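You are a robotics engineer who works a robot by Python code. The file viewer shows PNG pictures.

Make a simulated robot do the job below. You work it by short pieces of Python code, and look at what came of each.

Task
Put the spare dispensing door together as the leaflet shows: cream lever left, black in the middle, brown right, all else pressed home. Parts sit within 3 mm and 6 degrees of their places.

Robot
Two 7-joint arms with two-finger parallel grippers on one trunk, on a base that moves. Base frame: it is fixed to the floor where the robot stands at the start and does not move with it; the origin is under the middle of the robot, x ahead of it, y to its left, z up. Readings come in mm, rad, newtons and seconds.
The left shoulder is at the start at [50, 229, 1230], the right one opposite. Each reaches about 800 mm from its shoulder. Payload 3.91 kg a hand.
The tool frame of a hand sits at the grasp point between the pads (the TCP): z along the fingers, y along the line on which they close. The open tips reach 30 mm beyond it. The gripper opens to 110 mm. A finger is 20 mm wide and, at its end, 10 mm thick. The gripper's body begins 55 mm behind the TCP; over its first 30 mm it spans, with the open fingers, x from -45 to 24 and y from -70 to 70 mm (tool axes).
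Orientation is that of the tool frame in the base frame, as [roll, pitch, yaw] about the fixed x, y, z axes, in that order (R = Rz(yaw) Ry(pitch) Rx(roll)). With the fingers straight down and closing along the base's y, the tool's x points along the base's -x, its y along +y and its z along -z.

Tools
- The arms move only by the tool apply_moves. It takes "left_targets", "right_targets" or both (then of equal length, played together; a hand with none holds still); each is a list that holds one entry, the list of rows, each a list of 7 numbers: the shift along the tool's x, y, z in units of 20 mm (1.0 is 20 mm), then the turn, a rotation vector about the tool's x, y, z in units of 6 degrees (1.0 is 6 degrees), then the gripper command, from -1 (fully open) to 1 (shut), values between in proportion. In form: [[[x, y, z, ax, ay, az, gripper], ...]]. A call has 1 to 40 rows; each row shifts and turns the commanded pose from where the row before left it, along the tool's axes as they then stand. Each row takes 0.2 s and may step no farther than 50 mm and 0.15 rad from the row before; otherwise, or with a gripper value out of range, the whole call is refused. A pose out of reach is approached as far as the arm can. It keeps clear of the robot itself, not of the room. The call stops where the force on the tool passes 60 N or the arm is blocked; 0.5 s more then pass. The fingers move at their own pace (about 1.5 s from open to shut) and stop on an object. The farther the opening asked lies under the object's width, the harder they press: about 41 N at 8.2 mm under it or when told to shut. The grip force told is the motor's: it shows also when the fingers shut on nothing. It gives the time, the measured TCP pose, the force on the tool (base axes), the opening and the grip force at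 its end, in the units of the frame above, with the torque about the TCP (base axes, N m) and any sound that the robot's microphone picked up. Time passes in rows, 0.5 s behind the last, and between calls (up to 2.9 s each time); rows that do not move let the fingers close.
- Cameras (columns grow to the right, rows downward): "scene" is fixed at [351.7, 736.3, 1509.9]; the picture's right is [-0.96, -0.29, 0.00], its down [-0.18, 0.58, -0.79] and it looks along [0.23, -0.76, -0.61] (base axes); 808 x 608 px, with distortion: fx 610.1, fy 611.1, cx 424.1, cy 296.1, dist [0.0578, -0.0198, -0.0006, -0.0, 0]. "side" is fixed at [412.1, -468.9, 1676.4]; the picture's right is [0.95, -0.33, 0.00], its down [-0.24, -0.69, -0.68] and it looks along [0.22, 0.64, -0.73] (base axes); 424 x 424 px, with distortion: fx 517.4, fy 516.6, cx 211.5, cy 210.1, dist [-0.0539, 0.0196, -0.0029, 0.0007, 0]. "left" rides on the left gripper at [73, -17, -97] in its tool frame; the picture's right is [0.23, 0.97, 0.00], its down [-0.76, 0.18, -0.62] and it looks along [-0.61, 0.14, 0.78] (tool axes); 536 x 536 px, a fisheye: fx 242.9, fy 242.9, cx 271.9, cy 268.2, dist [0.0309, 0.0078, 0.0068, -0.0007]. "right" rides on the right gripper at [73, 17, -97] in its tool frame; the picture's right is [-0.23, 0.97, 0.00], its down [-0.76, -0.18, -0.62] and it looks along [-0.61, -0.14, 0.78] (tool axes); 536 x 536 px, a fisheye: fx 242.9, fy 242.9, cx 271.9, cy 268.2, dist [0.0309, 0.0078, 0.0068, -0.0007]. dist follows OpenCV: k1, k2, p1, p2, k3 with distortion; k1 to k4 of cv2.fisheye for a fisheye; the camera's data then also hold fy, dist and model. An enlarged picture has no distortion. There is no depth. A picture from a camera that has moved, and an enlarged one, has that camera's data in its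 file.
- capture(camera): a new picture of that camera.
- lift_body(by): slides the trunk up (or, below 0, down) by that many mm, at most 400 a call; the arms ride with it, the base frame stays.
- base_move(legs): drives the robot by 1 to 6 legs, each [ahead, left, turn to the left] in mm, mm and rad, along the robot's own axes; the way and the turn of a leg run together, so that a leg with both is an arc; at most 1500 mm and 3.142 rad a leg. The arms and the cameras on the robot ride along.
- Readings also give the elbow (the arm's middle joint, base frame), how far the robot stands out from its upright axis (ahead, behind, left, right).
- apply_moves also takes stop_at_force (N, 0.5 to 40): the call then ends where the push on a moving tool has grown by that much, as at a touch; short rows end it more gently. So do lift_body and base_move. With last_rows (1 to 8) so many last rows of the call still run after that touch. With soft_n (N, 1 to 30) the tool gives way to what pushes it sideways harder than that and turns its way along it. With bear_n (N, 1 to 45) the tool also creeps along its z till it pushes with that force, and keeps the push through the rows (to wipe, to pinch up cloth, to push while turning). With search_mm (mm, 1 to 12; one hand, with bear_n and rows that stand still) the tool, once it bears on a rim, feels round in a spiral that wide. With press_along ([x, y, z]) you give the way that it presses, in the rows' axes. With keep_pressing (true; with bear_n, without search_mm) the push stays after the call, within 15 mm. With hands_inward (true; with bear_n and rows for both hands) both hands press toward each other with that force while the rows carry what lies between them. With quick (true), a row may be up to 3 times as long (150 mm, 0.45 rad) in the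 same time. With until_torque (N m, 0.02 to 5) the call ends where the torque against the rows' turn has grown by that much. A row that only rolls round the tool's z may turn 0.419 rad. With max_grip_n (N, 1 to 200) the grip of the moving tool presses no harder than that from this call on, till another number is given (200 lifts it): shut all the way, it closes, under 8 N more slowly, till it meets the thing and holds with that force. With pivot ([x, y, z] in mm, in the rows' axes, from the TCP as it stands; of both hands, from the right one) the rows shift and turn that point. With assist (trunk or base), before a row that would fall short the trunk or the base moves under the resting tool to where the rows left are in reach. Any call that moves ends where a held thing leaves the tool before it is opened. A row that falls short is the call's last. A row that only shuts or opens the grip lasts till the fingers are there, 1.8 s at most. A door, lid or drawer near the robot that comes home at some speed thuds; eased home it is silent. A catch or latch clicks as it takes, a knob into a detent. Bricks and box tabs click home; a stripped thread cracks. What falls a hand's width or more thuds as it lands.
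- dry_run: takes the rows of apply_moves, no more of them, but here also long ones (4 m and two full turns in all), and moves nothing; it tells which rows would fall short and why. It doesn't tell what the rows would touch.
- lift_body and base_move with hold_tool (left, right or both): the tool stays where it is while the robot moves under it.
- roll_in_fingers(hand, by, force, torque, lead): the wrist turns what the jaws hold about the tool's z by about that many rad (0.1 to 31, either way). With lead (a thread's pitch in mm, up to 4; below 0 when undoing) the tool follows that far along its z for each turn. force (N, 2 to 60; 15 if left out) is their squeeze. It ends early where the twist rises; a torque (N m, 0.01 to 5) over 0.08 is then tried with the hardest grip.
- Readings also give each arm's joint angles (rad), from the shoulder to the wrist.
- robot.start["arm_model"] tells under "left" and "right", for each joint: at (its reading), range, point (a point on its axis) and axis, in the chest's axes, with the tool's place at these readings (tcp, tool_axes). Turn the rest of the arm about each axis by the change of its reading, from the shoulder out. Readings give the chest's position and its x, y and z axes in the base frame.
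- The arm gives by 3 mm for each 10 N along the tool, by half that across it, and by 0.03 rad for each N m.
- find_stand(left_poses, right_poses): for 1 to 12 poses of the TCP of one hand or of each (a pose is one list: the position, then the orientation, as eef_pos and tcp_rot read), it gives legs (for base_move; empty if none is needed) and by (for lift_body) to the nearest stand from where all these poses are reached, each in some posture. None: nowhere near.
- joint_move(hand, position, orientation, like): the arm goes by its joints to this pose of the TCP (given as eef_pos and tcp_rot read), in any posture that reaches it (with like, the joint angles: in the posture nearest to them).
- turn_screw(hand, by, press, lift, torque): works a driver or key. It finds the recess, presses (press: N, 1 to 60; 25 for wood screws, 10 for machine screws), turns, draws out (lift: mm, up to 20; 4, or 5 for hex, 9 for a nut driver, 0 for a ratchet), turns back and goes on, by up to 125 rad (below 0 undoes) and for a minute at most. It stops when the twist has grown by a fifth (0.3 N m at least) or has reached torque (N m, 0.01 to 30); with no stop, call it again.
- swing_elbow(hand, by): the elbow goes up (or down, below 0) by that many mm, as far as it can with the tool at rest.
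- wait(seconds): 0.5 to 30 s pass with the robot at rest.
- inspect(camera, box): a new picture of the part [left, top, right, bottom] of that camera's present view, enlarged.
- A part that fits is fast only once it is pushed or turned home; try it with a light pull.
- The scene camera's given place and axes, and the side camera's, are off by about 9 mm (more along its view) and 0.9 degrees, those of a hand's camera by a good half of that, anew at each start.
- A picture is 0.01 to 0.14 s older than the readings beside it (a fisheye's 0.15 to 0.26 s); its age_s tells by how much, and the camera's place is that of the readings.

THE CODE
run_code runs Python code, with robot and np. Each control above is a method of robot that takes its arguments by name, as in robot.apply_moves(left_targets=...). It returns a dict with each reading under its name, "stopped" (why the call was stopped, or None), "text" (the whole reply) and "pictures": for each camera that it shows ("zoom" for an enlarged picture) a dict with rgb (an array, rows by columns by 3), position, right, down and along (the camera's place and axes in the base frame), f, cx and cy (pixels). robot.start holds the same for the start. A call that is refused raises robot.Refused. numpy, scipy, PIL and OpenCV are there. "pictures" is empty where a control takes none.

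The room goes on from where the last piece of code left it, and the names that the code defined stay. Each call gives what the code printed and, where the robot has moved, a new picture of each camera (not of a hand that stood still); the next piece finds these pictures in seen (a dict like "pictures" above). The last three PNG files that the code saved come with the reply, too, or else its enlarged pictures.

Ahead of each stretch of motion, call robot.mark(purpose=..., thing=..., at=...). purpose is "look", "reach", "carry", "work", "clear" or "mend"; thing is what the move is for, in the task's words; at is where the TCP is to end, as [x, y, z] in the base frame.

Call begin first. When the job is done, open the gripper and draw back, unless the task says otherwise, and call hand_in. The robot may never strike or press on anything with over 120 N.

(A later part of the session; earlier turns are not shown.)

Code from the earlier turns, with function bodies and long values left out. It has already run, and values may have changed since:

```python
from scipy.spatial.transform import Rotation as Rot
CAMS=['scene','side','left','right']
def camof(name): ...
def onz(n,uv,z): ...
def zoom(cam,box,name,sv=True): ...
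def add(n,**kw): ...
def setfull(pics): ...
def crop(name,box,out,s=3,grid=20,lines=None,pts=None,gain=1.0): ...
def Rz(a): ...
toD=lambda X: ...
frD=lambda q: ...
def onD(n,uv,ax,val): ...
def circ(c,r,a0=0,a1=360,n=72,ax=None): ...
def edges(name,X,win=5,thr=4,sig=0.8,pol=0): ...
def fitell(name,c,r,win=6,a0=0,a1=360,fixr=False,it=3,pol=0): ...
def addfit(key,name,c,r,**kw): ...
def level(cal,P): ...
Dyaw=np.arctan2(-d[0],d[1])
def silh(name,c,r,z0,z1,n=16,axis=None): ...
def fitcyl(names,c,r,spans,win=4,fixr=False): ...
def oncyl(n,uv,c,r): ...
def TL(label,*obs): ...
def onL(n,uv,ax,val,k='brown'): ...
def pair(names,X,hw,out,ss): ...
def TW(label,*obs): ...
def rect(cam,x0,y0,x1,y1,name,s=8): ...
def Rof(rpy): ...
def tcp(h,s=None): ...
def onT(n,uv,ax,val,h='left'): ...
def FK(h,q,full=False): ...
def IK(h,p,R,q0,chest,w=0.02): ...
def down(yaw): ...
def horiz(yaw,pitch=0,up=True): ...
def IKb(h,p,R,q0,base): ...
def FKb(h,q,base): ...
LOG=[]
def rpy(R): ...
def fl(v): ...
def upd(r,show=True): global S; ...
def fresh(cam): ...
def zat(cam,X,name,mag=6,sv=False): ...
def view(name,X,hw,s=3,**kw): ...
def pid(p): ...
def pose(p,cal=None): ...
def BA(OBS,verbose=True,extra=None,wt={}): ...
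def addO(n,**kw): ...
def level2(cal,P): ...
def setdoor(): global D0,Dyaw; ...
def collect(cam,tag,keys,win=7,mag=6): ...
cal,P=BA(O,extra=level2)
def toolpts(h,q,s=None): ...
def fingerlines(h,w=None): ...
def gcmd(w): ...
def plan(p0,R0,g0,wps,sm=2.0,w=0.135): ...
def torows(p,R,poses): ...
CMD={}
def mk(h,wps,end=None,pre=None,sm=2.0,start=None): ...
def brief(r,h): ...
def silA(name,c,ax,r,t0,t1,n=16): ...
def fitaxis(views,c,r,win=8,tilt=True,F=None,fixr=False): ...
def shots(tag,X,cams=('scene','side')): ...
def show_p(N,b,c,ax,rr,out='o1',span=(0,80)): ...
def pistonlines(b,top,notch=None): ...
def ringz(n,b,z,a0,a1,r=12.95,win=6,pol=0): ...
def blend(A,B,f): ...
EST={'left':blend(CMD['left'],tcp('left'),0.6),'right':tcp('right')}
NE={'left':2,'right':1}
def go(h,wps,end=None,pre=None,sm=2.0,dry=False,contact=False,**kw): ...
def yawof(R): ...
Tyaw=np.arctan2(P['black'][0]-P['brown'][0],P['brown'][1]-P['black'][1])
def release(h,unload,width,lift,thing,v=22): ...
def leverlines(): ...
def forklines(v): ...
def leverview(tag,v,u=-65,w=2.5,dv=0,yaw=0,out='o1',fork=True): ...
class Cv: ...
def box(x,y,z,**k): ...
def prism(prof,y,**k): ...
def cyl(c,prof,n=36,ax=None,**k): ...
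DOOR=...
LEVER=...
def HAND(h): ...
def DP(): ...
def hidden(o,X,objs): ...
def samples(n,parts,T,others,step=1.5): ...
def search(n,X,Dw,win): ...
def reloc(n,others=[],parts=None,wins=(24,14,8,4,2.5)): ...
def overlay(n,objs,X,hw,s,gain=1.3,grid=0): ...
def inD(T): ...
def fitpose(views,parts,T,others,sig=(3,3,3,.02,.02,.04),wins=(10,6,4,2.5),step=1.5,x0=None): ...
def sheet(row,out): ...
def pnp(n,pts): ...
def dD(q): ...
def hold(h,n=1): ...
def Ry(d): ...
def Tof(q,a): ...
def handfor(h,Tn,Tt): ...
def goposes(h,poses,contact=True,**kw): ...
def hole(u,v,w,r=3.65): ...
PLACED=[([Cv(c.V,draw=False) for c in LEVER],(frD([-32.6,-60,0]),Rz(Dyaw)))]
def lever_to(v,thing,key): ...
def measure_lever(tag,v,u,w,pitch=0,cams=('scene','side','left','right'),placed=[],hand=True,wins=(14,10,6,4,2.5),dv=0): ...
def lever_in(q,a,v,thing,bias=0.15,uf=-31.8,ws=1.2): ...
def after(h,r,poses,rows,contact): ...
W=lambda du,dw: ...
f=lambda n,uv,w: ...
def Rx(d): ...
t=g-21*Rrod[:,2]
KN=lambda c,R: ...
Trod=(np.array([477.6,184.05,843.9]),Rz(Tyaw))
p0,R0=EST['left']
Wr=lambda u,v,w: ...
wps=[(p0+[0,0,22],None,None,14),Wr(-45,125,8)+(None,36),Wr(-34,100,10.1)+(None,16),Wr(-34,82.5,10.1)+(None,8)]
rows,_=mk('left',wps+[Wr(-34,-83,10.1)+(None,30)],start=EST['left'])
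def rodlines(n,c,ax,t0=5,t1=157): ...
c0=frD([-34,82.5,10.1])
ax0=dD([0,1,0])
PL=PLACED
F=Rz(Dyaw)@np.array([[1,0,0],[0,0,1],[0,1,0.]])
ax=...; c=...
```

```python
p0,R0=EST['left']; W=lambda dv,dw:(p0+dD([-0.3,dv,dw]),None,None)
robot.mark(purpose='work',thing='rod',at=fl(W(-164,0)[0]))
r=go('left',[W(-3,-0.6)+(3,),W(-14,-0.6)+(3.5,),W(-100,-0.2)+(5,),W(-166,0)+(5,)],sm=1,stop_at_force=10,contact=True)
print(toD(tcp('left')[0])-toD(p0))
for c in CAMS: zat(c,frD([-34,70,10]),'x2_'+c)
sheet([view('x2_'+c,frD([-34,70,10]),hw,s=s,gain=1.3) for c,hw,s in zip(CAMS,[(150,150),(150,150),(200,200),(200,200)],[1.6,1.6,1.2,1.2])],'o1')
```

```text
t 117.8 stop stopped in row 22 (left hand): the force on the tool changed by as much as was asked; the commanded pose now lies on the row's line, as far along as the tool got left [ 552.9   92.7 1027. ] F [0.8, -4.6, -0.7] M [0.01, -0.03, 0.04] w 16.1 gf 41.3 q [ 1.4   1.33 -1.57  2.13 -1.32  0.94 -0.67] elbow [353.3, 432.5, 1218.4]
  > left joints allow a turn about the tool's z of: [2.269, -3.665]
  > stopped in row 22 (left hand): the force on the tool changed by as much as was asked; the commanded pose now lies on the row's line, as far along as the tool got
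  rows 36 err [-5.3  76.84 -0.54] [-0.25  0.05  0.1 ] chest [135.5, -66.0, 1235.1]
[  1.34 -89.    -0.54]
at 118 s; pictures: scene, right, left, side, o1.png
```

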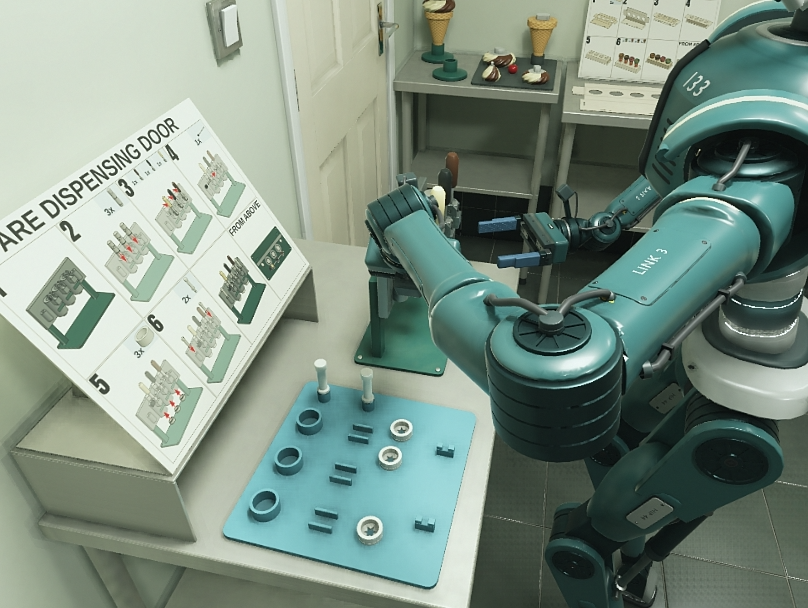

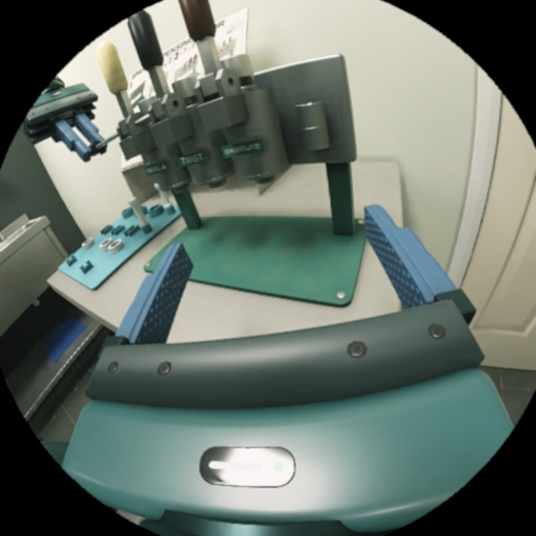

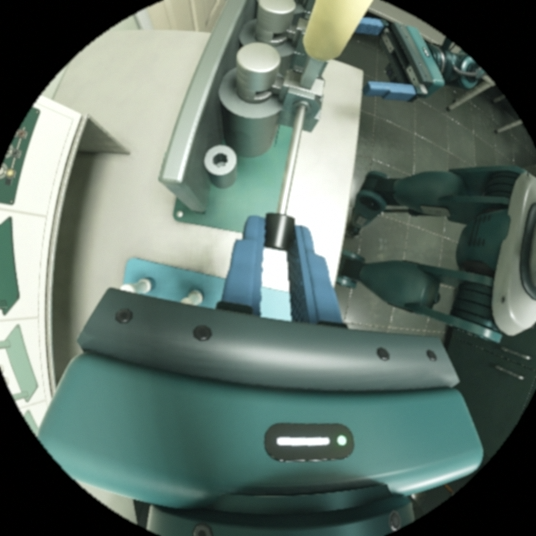

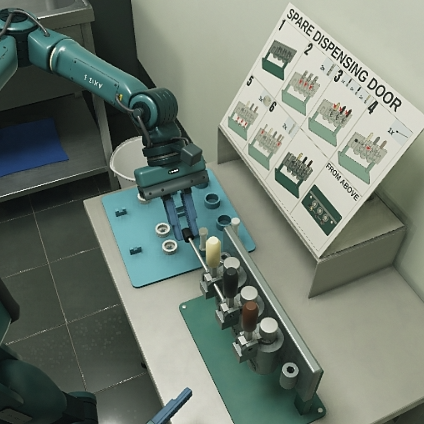

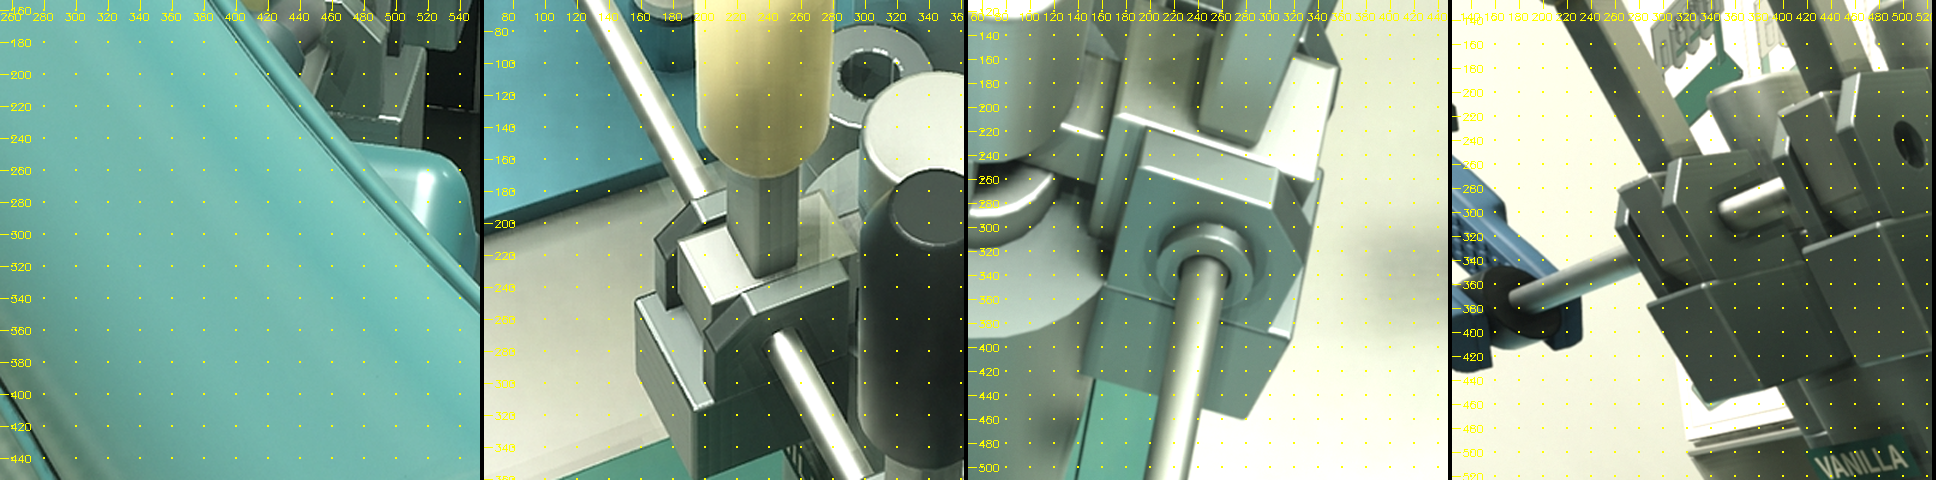

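```python
for c in CAMS: zat(c,frD([-34,10,10]),'x3_'+c)
reloc('x2_right',PL); zat('side',frD([-34,110,10]),'x3b_side')
c,ax,rr=fitaxis([('x2_side',[(28,52),(98,140)]),('x3b_side',[(98,150)]),('x2_right',[(38,52),(95,150)]),('x3_scene',[(25,42)])],frD([-34,-8.5,10.1]),3.0,win=5,F=F)
print(toD(c),toD(c+157*ax))
sheet([view('x3_'+k,frD([-34,10,14]),hw,s=s,gain=1.5,lines=silA('x3_'+k,c,ax,3,5,157)) for k,hw,s in zip(['scene','side','right'],[(110,130),(120,130),(180,180)],[2.6,2.6,1.9])],'o1')
T=fitpose(['x3_scene','x3_side','x3_right'],LEVER,Tof([-32.1,0,0],[0,0,0]),[(DOOR,DP()),PLACED[0],PLACED[2]]); print(inD(T))
```

```text
pose fit [('x2_right', 316, 0.68)]
  reloc x2_right door seemed at [-2.37  0.07 -0.2 ] [0.2  0.09 0.18]
  fit [-0.22  1.02] lean deg [-0.06 -0.14] r 2.99 [('_side', 0, 16, -0.0), ('_side', 1, 16, 0.1), ('_side', 0, 16, 0.1), ('_side', 1, 16, -0.1), ('_side', 0, 16, -0.0), ('_side', 1, 16, -0.0), ('right', 0, 16, -0.1), ('right', 1, 15, 0.1), ('right', 0, 11, 0.1), ('right', 1, 14, 0.1), ('scene', 0, 4, 0.8), ('scene', 1, 12, -0.1)]
[-34.22  -8.5   11.12] [-34.37 148.5   10.73]
  pose fit [('x3_scene', 71, 0.42), ('x3_side', 142, 0.69), ('x3_right', 87, 1.34)]
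(array([-32.21,   0.01,   0.07]), array([-0.99,  0.48, -0.65]))
at 118 s; pictures: o1.png
```

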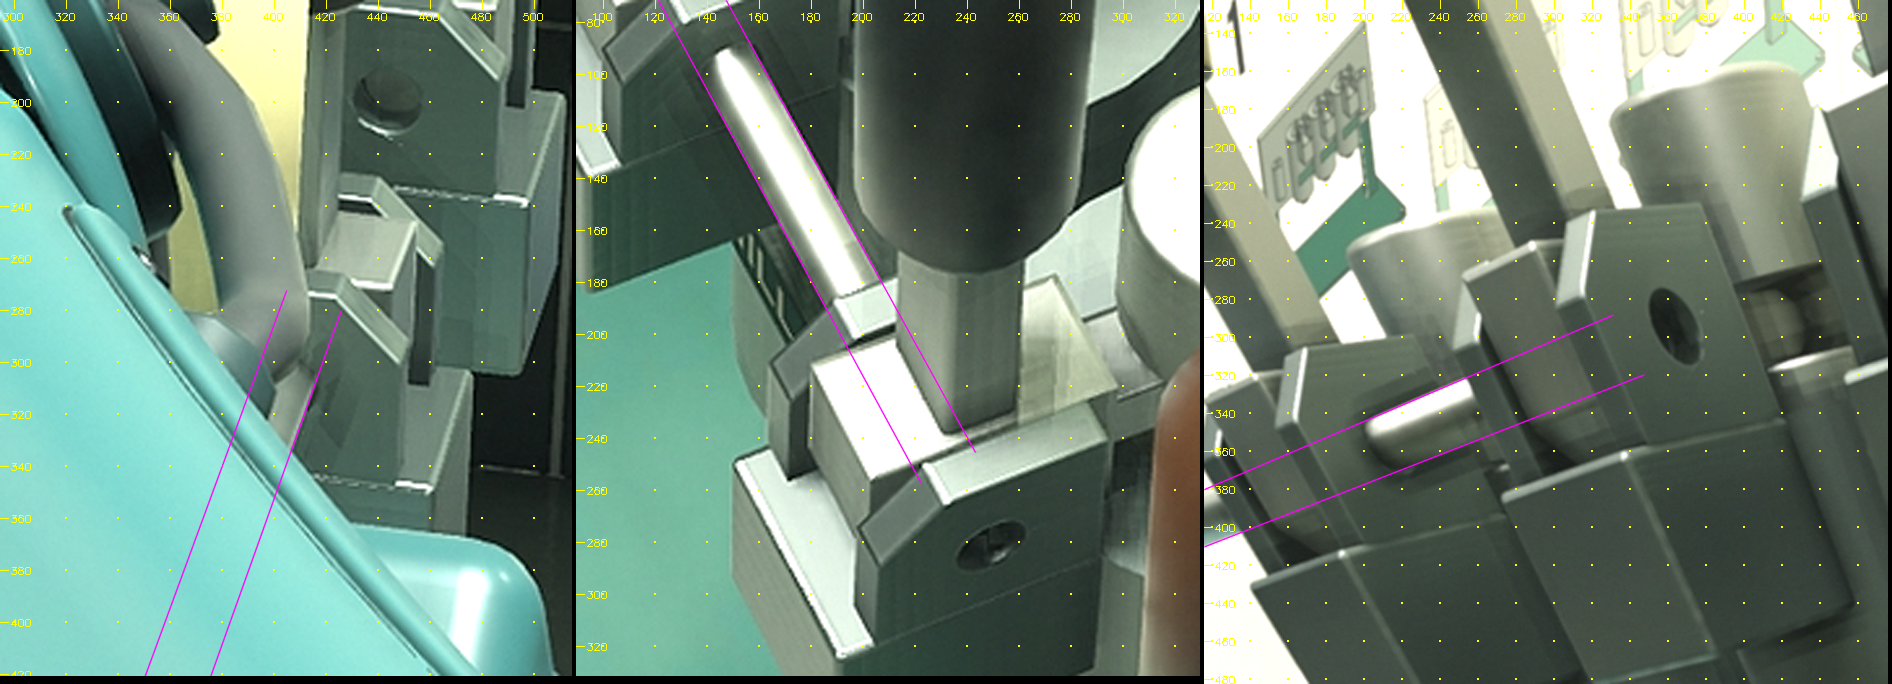

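```python
p0,R0=EST['left']; W=lambda dv,dw:(p0+dD([0.2,dv,dw]),None,None)
robot.mark(purpose='work',thing='rod',at=fl(W(-74,0)[0]))
r=go('left',[W(-1.5,-1.0)+(1.5,),W(-10,-1.0)+(3,),W(-78,-0.8)+(5,)],sm=1,stop_at_force=16,contact=True)
print(toD(tcp('left')[0])-toD(p0))
for c in CAMS[1:]: zat(c,frD([-34,75,10]),'x4_'+c); zat(c,frD([-34,-70,10]),'x5_'+c)
sheet([view(n,X,hw,s=s,gain=1.3) for n,X,hw,s in [('x4_side',frD([-34,75,10]),(130,130),1.9),('x4_left',frD([-34,75,10]),(220,220),1.1),('x5_side',frD([-34,-70,10]),(130,130),1.9),('x5_right',frD([-34,-70,10]),(220,220),1.1)]],'o1')
```

```text
t 121.9 stop None left [ 558.9   23.  1027.1] F [0.2, 7.4, 0.7] M [0.02, -0.02, 0.02] w 16.1 gf 40.7 q [ 1.4   1.1  -1.56  2.11 -1.48  0.92 -0.4 ] elbow [411.1, 394.9, 1208.1]
  > left joints allow a turn about the tool's z of: [2.618, -3.316]
  rows 19 err [-1.21  7.97  0.9 ] [0.13 0.27 0.43] chest [134.4, -64.1, 1236.2]
[ -0.29 -69.96   0.1 ]
at 122 s; pictures: scene, right, left, side, o1.png
```

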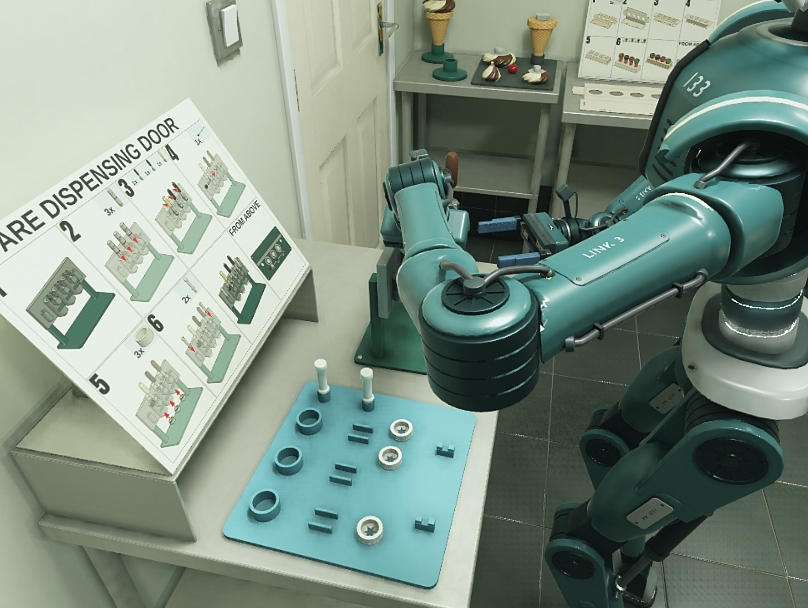

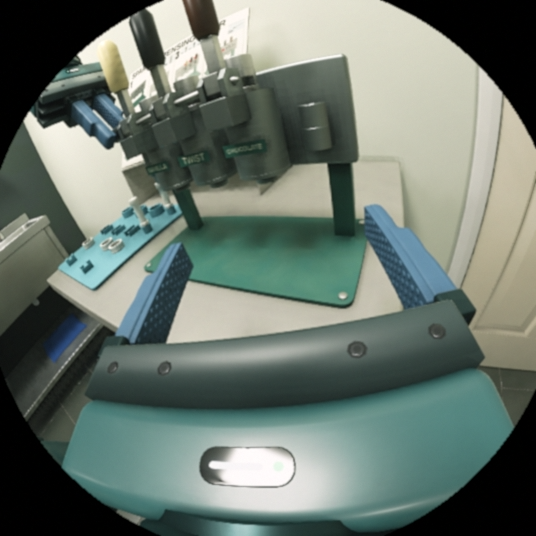

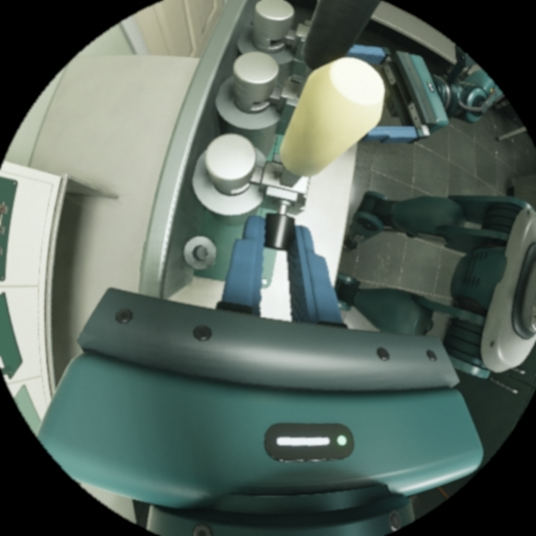

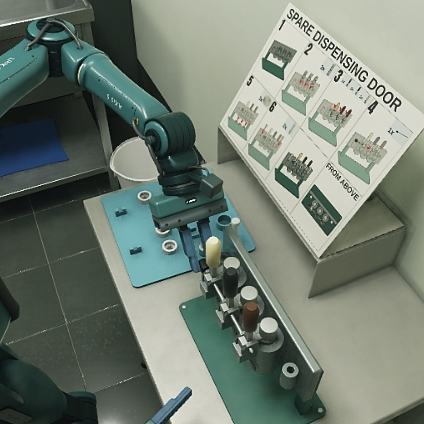

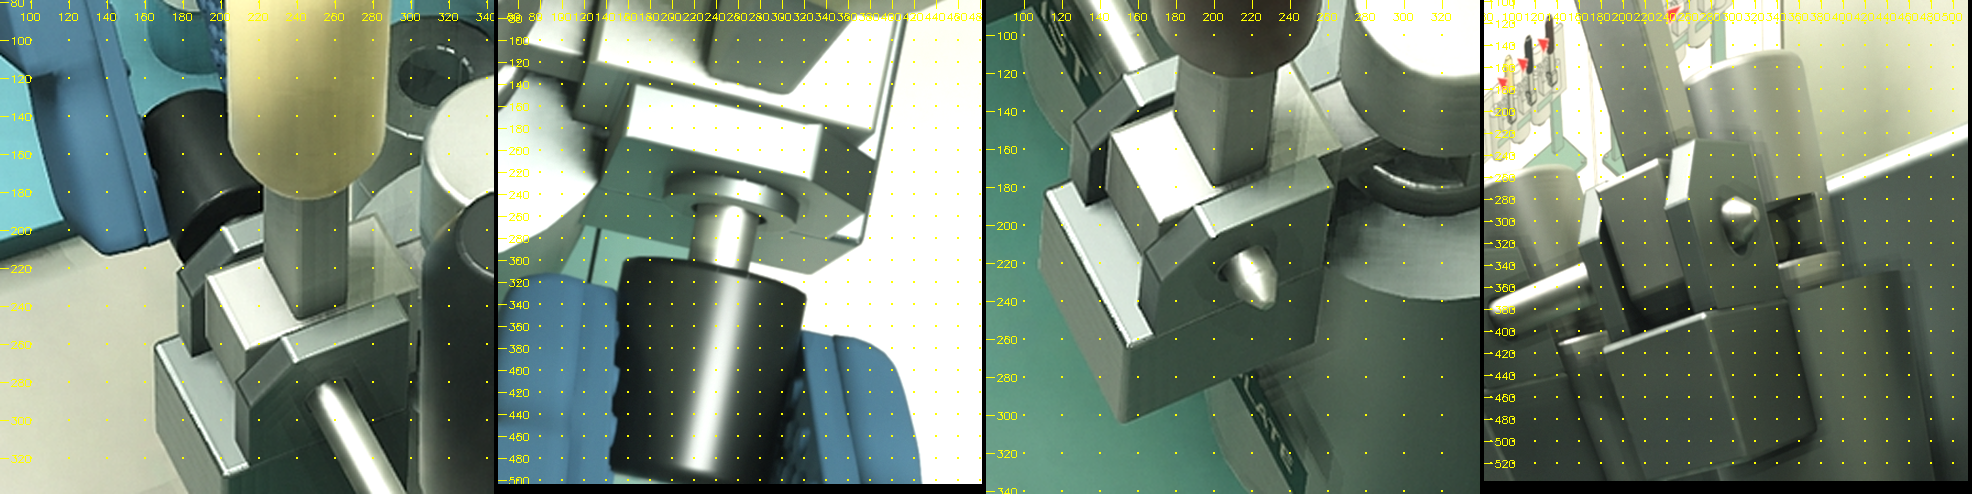

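```python
p0,R0=EST['left']
r=go('left',[(p0+dD([0,-14,0]),None,None,3)],sm=1,stop_at_force=20,contact=True,end=[0])
for c in CAMS[1:]: zat(c,frD([-34,75,10]),'x4_'+c); zat(c,frD([-34,-70,10]),'x5_'+c)
sheet([view(n,X,hw,s=s,gain=1.0) for n,X,hw,s in [('x4_side',frD([-34,75,10]),(130,130),1.9),('x4_left',frD([-34,75,10]),(220,220),1.1),('x5_side',frD([-34,-70,10]),(130,130),1.9),('x5_right',frD([-34,-70,10]),(220,220),1.1)]],'o1')
```

```text
t 123.9 stop stopped in row 7 (left hand): the force on the tool changed by as much as was asked; the commanded pose now lies on the row's line, as far along as the tool got left [ 558.5   17.4 1028.1] F [-1.5, 7.8, 1.3] M [0.07, 0.03, -0.04] w 16.1 gf 41.2 q [ 1.41  1.08 -1.56  2.1  -1.49  0.94 -0.37] elbow [415.3, 391.5, 1210.1]
  > left joints allow a turn about the tool's z of: [2.618, -3.316]
  > heard: snap
  > stopped in row 7 (left hand): the force on the tool changed by as much as was asked; the commanded pose now lies on the row's line, as far along as the tool got
  rows 7 err [-2.87 16.31  1.9 ] [0.96 0.64 0.35] chest [134.3, -64.1, 1236.2]
at 124 s; pictures: scene, right, left, side, o1.png
```

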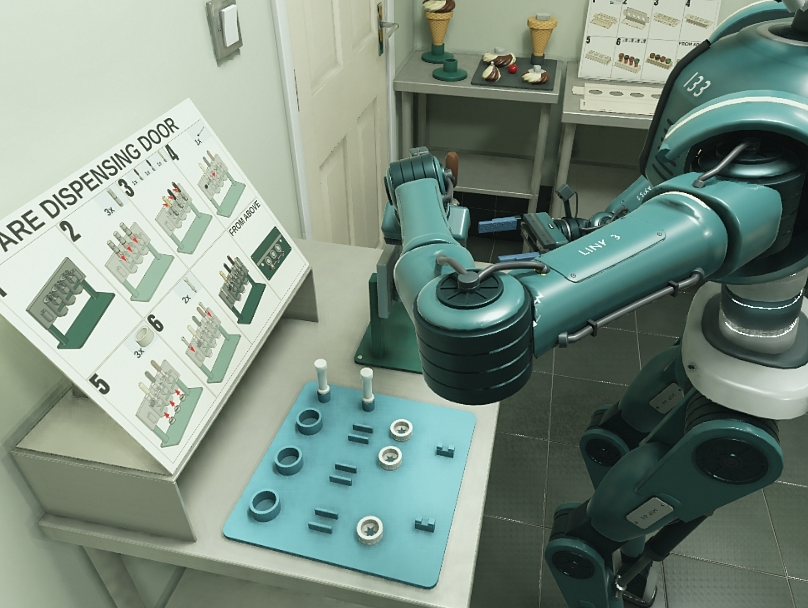

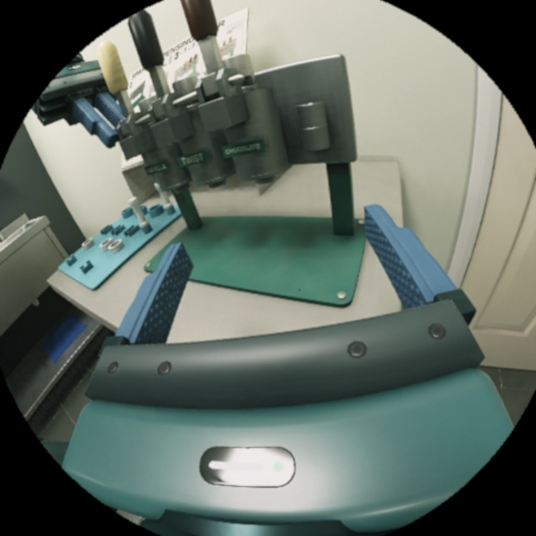

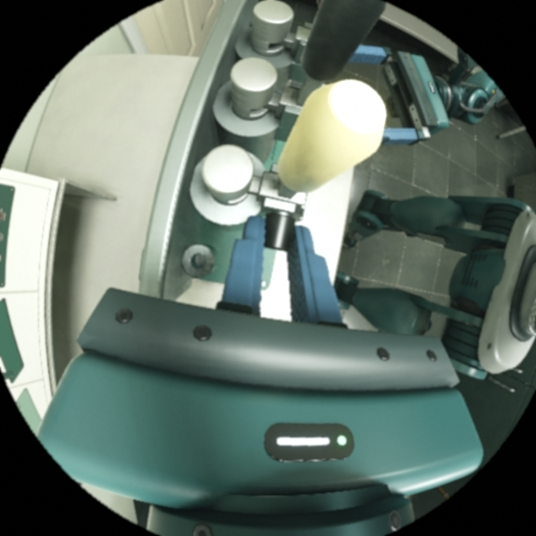

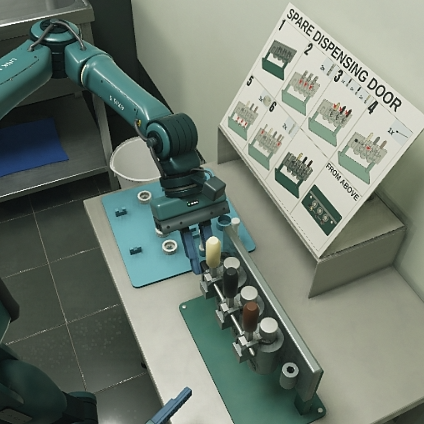

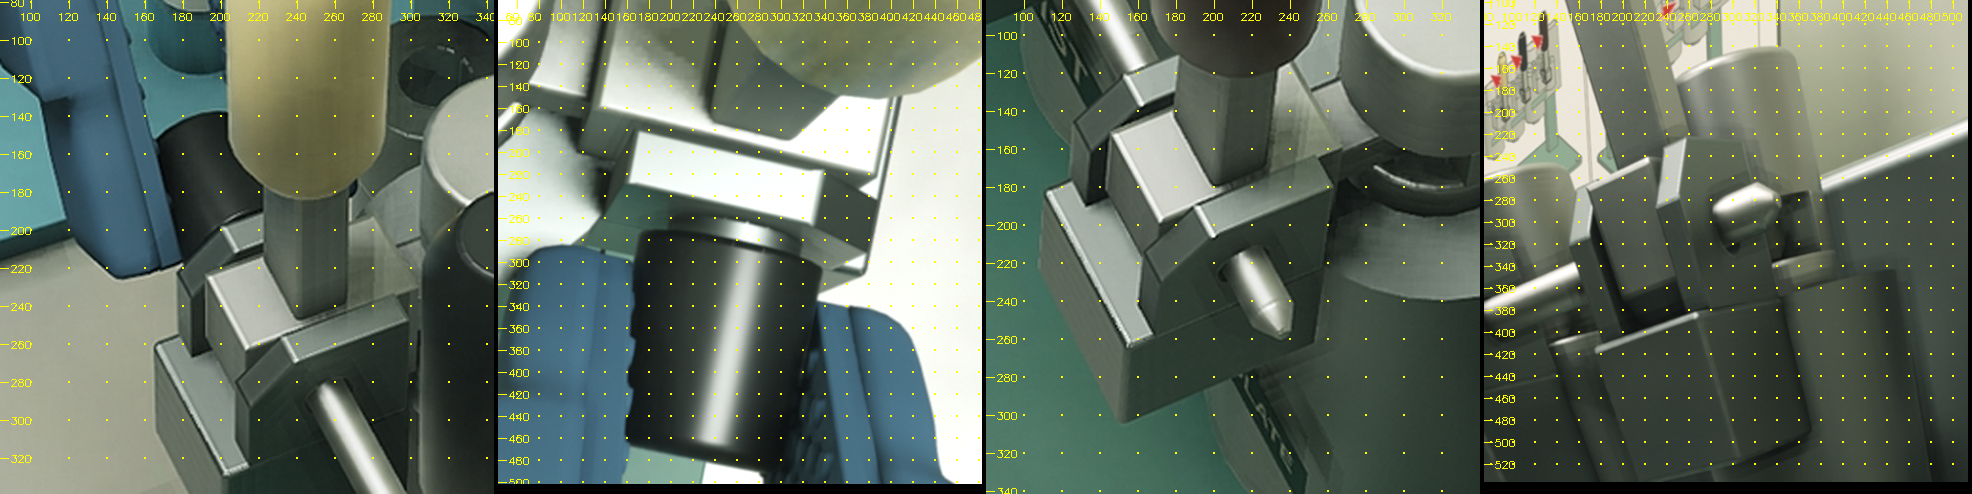

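```python
EST['left']=(tcp('left')[0]+dD([0,-3,0]),CMD['left'][1]); R0=EST['left'][1]
r=release('left',dD([0,3.5,0]),31,-48*R0[:,2],'rod')
CAPZ=841.35; YL=140
k=np.array([546.1,196.3,CAPZ-10.5+30])
robot.mark(purpose='reach',thing='cap',at=fl(k))
r=go('left',[([548,160,1000],down(125),43,40),(k+[0,0,55],down(YL),None,40),(k+[0,0,16],None,None,18)],end=[43])
N=shots('y1',[546,196,845],('scene','side','left'))
sheet([view(n,[546,196,850],hw,s=s,lines=fingerlines('left')+[circ(P['cC'],15.45)],gain=1.1) for n,hw,s in zip(N,[(200,180),(120,120),(260,260)],[1.6,2.4,1.1])],'o1')
print(fitell('y1_left',P['cC'],11.3,win=20,it=5))
```

```text
t 126.3 stop None left [ 557.1   43.6 1067.5] F [-0.6, 0.1, 0.4] M [0.01, 0.02, -0.01] w 31.3 gf 0.0 q [ 1.46  1.18 -1.49  2.13 -1.37  1.03 -0.44] elbow [391.8, 411.1, 1221.9]
  > left joints allow a turn about the tool's z of: [2.443, -3.491]
  rows 7 err [ 1.12 -1.79  0.13] [0.96 0.64 0.35] chest [135.0, -65.8, 1236.5]
t 129.1 stop None left [544.6 199.6 876.5] F [-0.1, -0.1, 0.2] M [0.0, 0.0, -0.04] w 43.7 gf 0.1 q [ 1.22  1.2  -1.74  1.96 -1.9   1.18  0.29] elbow [380.0, 412.7, 1191.5]
  > left joints allow a turn about the tool's z of: [3.316, -2.618]
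  rows 14 err [-1.5   3.3  -0.35] [0.56 0.35 0.12] chest [135.6, -64.5, 1240.2]
(array([545.43, 196.85, 841.36]), np.float64(12.028983824384337), np.float64(4.493992399714801), 54)
at 129 s; pictures: scene, right, left, side, o1.png
```

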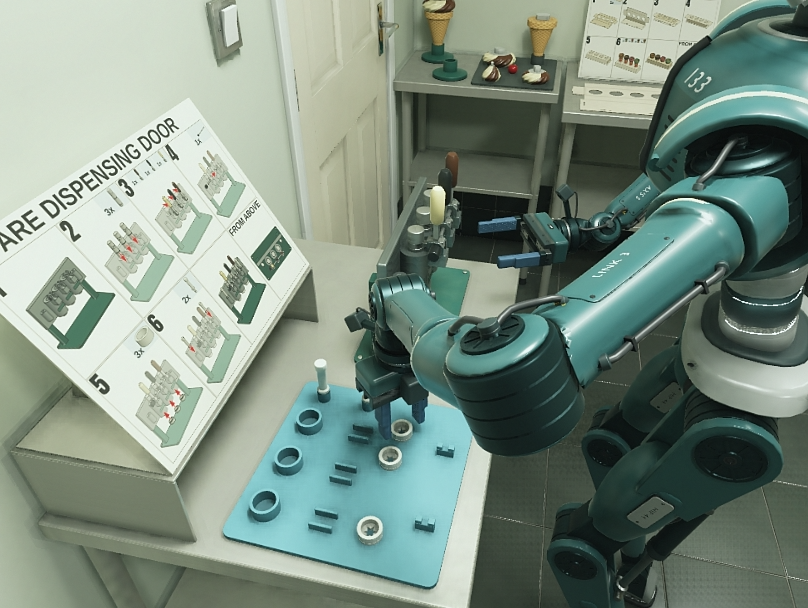

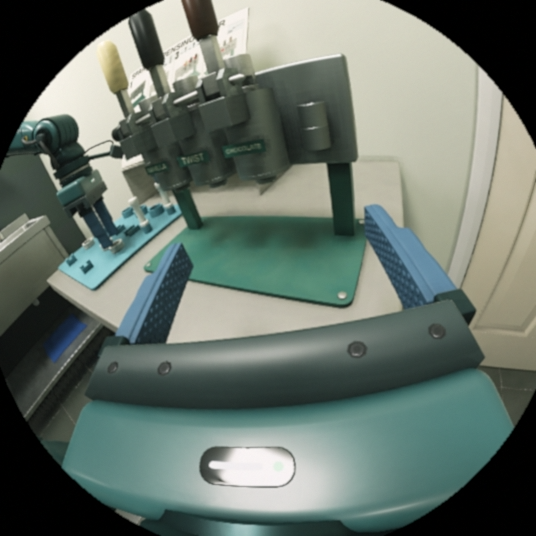

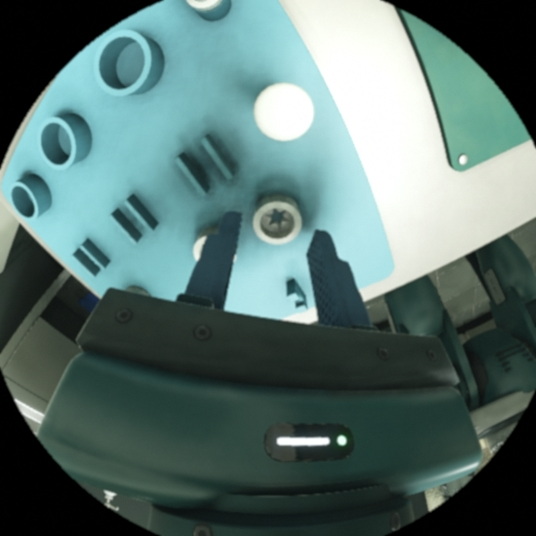

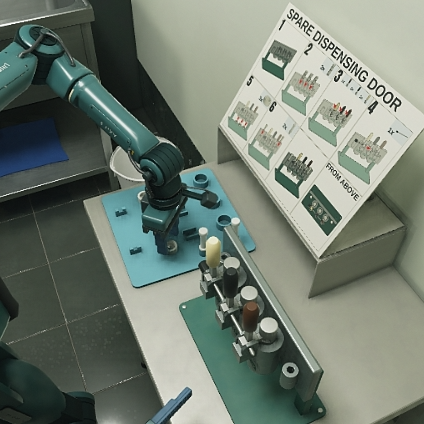

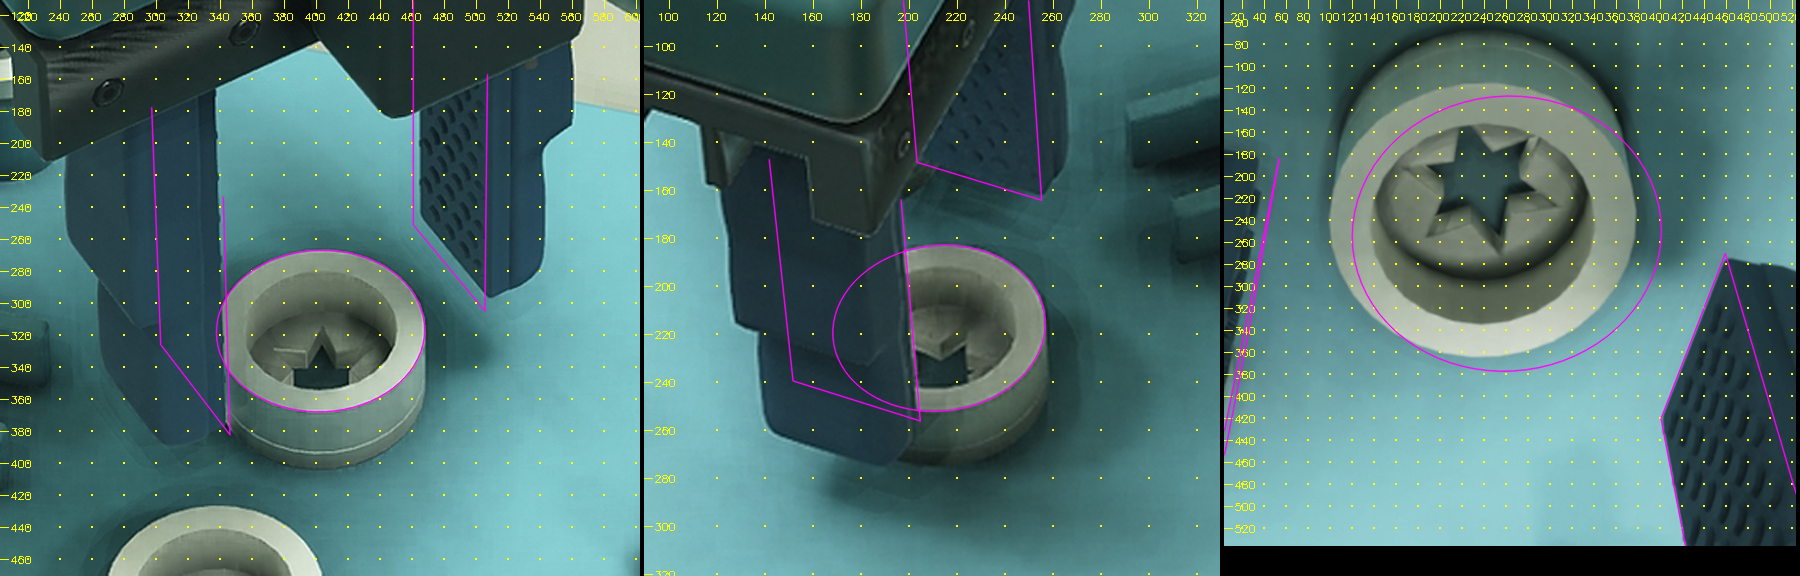

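```python
p0,R0=EST['left']; t=p0+[2.6,-3.0,-16.3]
r=go('left',[(p0+[2.6,-3.0,-5],None,None,6),(t,down(YL),None,7)],end=[0],sm=1.2)
def cap_in_hand(h,n,x0,z0):
    """cap's top circle in the tool frame of hand h, from its own camera"""
    return None
N=shots('y2',[546,196,845],('scene','side','left'))
sheet([view(n,[546,196,845],hw,s=s,lines=fingerlines('left')+[circ(P['cC'],15.45)],gain=1.1) for n,hw,s in zip(N,[(200,180),(120,120),(260,260)],[1.6,2.4,1.1])],'o1')
```

```text
t 130.7 stop None left [547.6 194.7 861.4] F [0.2, 0.5, 0.1] M [-0.03, 0.02, 0.03] w 30.1 gf 40.4 q [ 1.19  1.17 -1.75  1.92 -1.92  1.14  0.29] elbow [386.7, 410.1, 1185.4]
  > left joints allow a turn about the tool's z of: [3.316, -2.618]
  rows 5 err [-0.6   0.3   0.97] [0.17 0.15 0.06] chest [135.7, -64.6, 1240.2]
at 131 s; pictures: scene, right, left, side, o1.png
```

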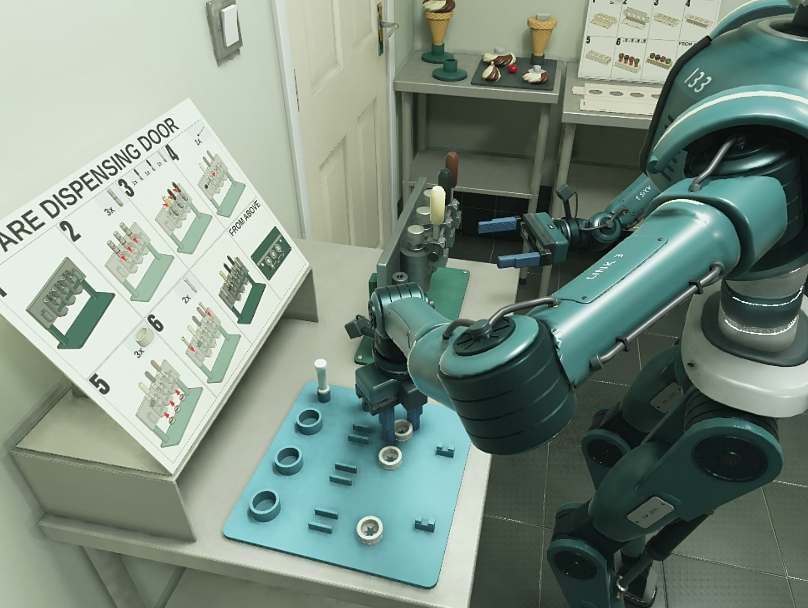

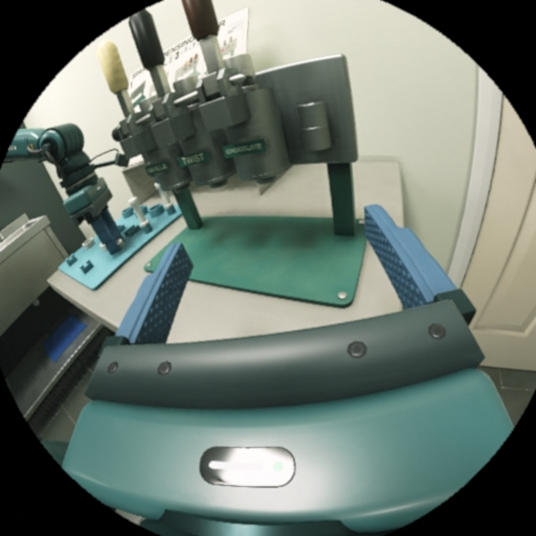

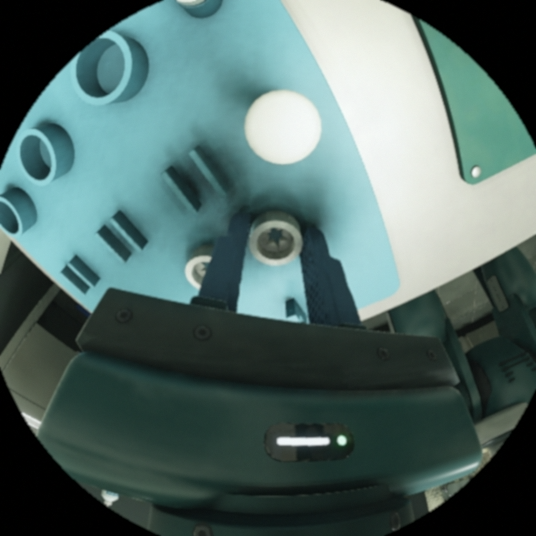

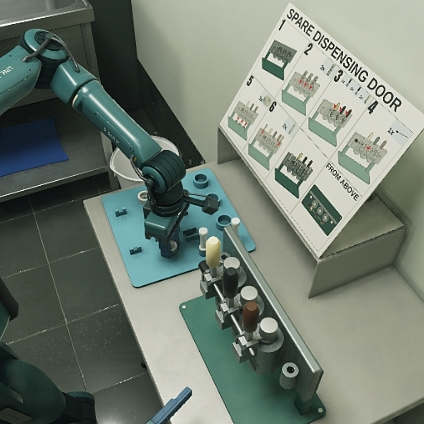

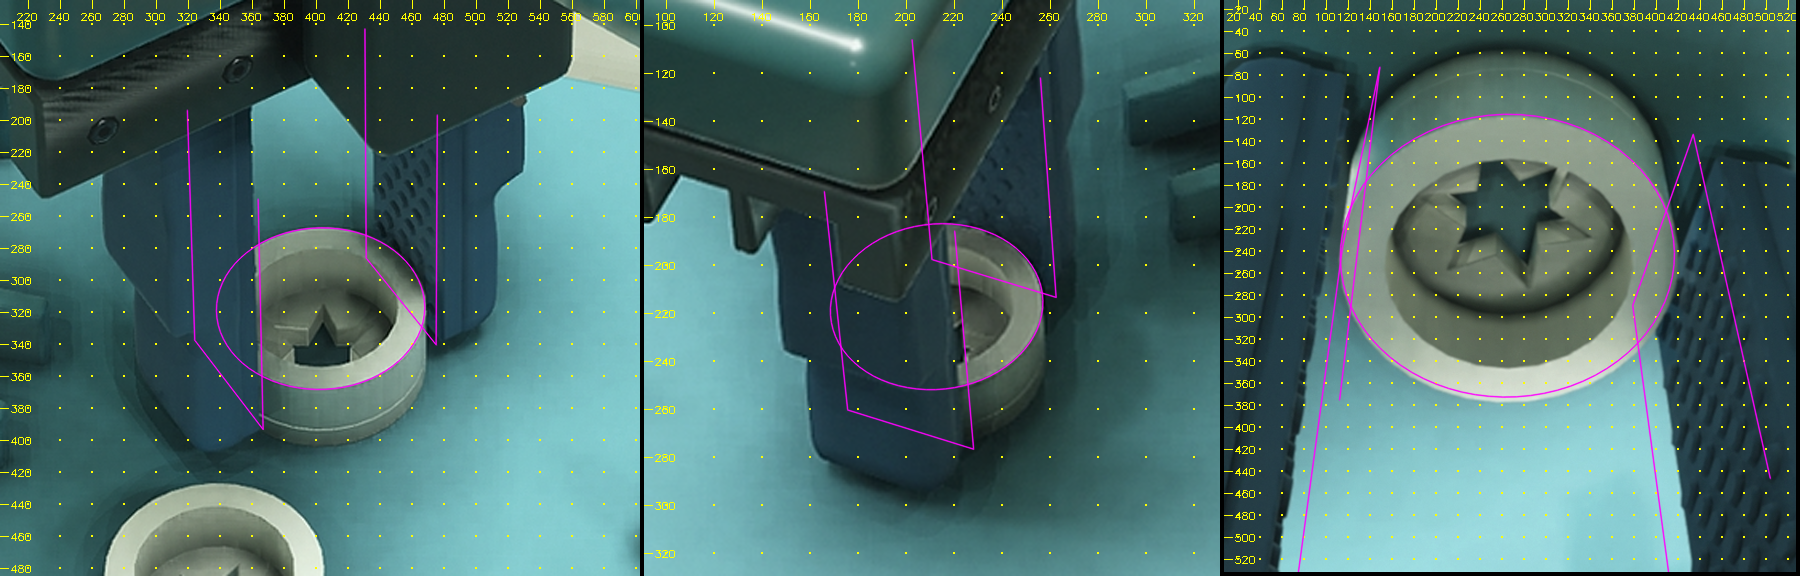

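```python
def go2(L,Rr,dry=False,contact=False,**kw):
    out={}
    for h,spec in(('left',L),('right',Rr)): out[h]=mk(h,spec.get('wps'),spec.get('end'),spec.get('pre'),spec.get('sm',2.0),EST[h])
    n=max(len(v[0]) for v in out.values())
    for h,(rows,poses) in out.items():
        while len(rows)<n: rows.append([0.]*6+[rows[-1][6]]); poses.append(poses[-1])
    if dry: print(n,robot.dry_run(left_targets=[out['left'][0]],right_targets=[out['right'][0]])['text']); return
    r=upd(robot.apply_moves(left_targets=[out['left'][0]],right_targets=[out['right'][0]],**kw),False)
    for h in out: after(h,r,out[h][1],out[h][0],contact)
    return r
EST['right']=(np.mean([l['right_eef_pos'] for l in LOG[2:]],0),Rot.from_matrix([Rof(l['right_tcp_rot']) for l in LOG[2:]]).mean().as_matrix()); NE['right']=3; print(EST['right'],np.std([l['right_eef_pos'] for l in LOG[2:]],0))
HO=np.array([495.,115.,905.]); RH=horiz(YL-90); CX,CZ=13.5,19.0
def right_for(c,R,back=0): return c-R@[CX,0,CZ+back]
def to_handover(cap0,dry=False,via=[]):
    p0,R0=EST['left']; t=p0+(HO-cap0)
    L={'wps':[(p0+[0,0,22],None,None,16),(t+0.15*(p0-t)*[1,1,0],None,None,32),(t,None,None,16)],'end':[0,0]}
    Rr={'wps':via+[(right_for(HO,RH,60),RH,46,36),(right_for(HO,RH,35),None,None,14)],'end':[46,46]}
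    if not dry: robot.mark(purpose='carry',thing='cap',at=fl(t))
    return go2(L,Rr,dry=dry)
to_handover(P['cC'],dry=True)
p0,R0=EST['left']; print(robot.dry_run(left_targets=[torows(p0,R0,[(p0+HO-P['cC'],R0,1.)]*2)],right_targets=[torows(*EST['right'],[(right_for(HO,RH,35),RH,0.),(right_for(HO,RH,0),RH,0.)])])['text'])
```

```text
(array([ 490.11, -214.2 ,  914.63]), array([[ 0.  ,  0.5 ,  0.87],
       [ 0.  , -0.87,  0.5 ],
       [ 1.  ,  0.  , -0.  ]])) [0.43 0.56 0.51]
14 every row is in reach
every row is in reach
at 131 s; pictures: scene, side
```

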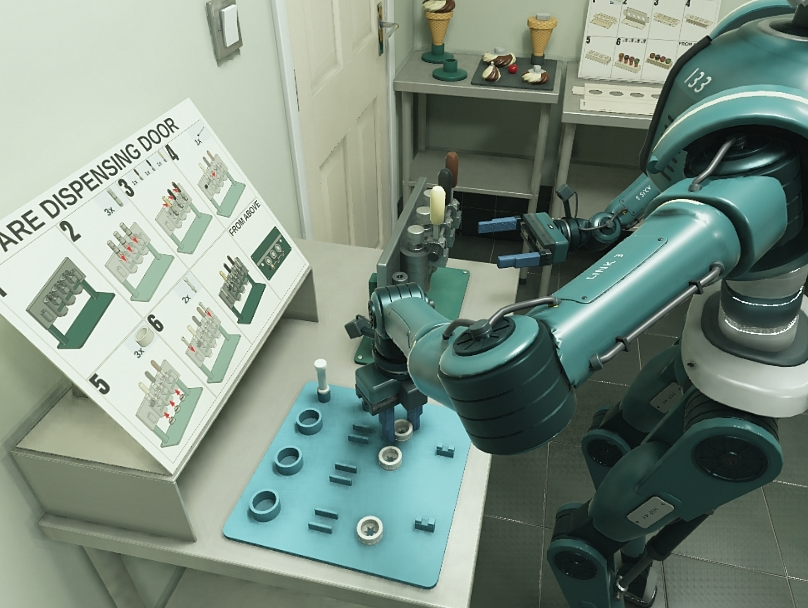

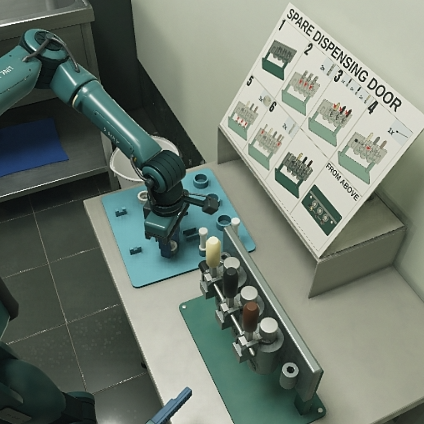

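```python
r=to_handover(P['cC'])
N=shots('y3',HO-[0,0,5],CAMS)
sheet([view(n,HO-[0,0,5],hw,s=s,lines=fingerlines('right')+[circ(HO,15.45),circ(HO-[0,0,13],15.45)],gain=1.1) for n,hw,s in zip(N,[(200,180),(120,120),(260,260),(260,260)],[1.3,2,0.95,0.95])],'o1')
```

```text
t 133.7 stop None left [496.1 112.4 925.9] F [-1.3, -1.4, 0.0] M [-0.01, -0.02, 0.0] w 30.1 gf 41.1 q [ 1.27  1.08 -1.67  2.23 -1.91  1.38  0.64] elbow [410.1, 393.4, 1181.1]
  > left joints allow a turn about the tool's z of: [3.665, -2.443]
  > right joints allow a turn about the tool's z of: [4.189, -1.745]
  rows 14 err [-0.82 -0.84  1.58] [0.13 0.12 0.05] chest [135.5, -64.8, 1230.2]
t 133.7 stop None right [458.2  72.8 892.1] F [-0.9, 0.0, 0.5] M [0.0, 0.03, -0.05] w 45.7 gf 0.1 q [ 0.25  0.18 -1.38  1.62 -1.51 -0.34 -1.33] elbow [223.6, -349.2, 934.6]
  > left joints allow a turn about the tool's z of: [3.665, -2.443]
  > right joints allow a turn about the tool's z of: [4.189, -1.745]
  rows 14 err [-2.09 -0.83  0.6 ] [ 0.06  0.27 -0.18] chest [135.5, -64.8, 1230.2]
at 134 s; pictures: scene, right, left, side, o1.png
```

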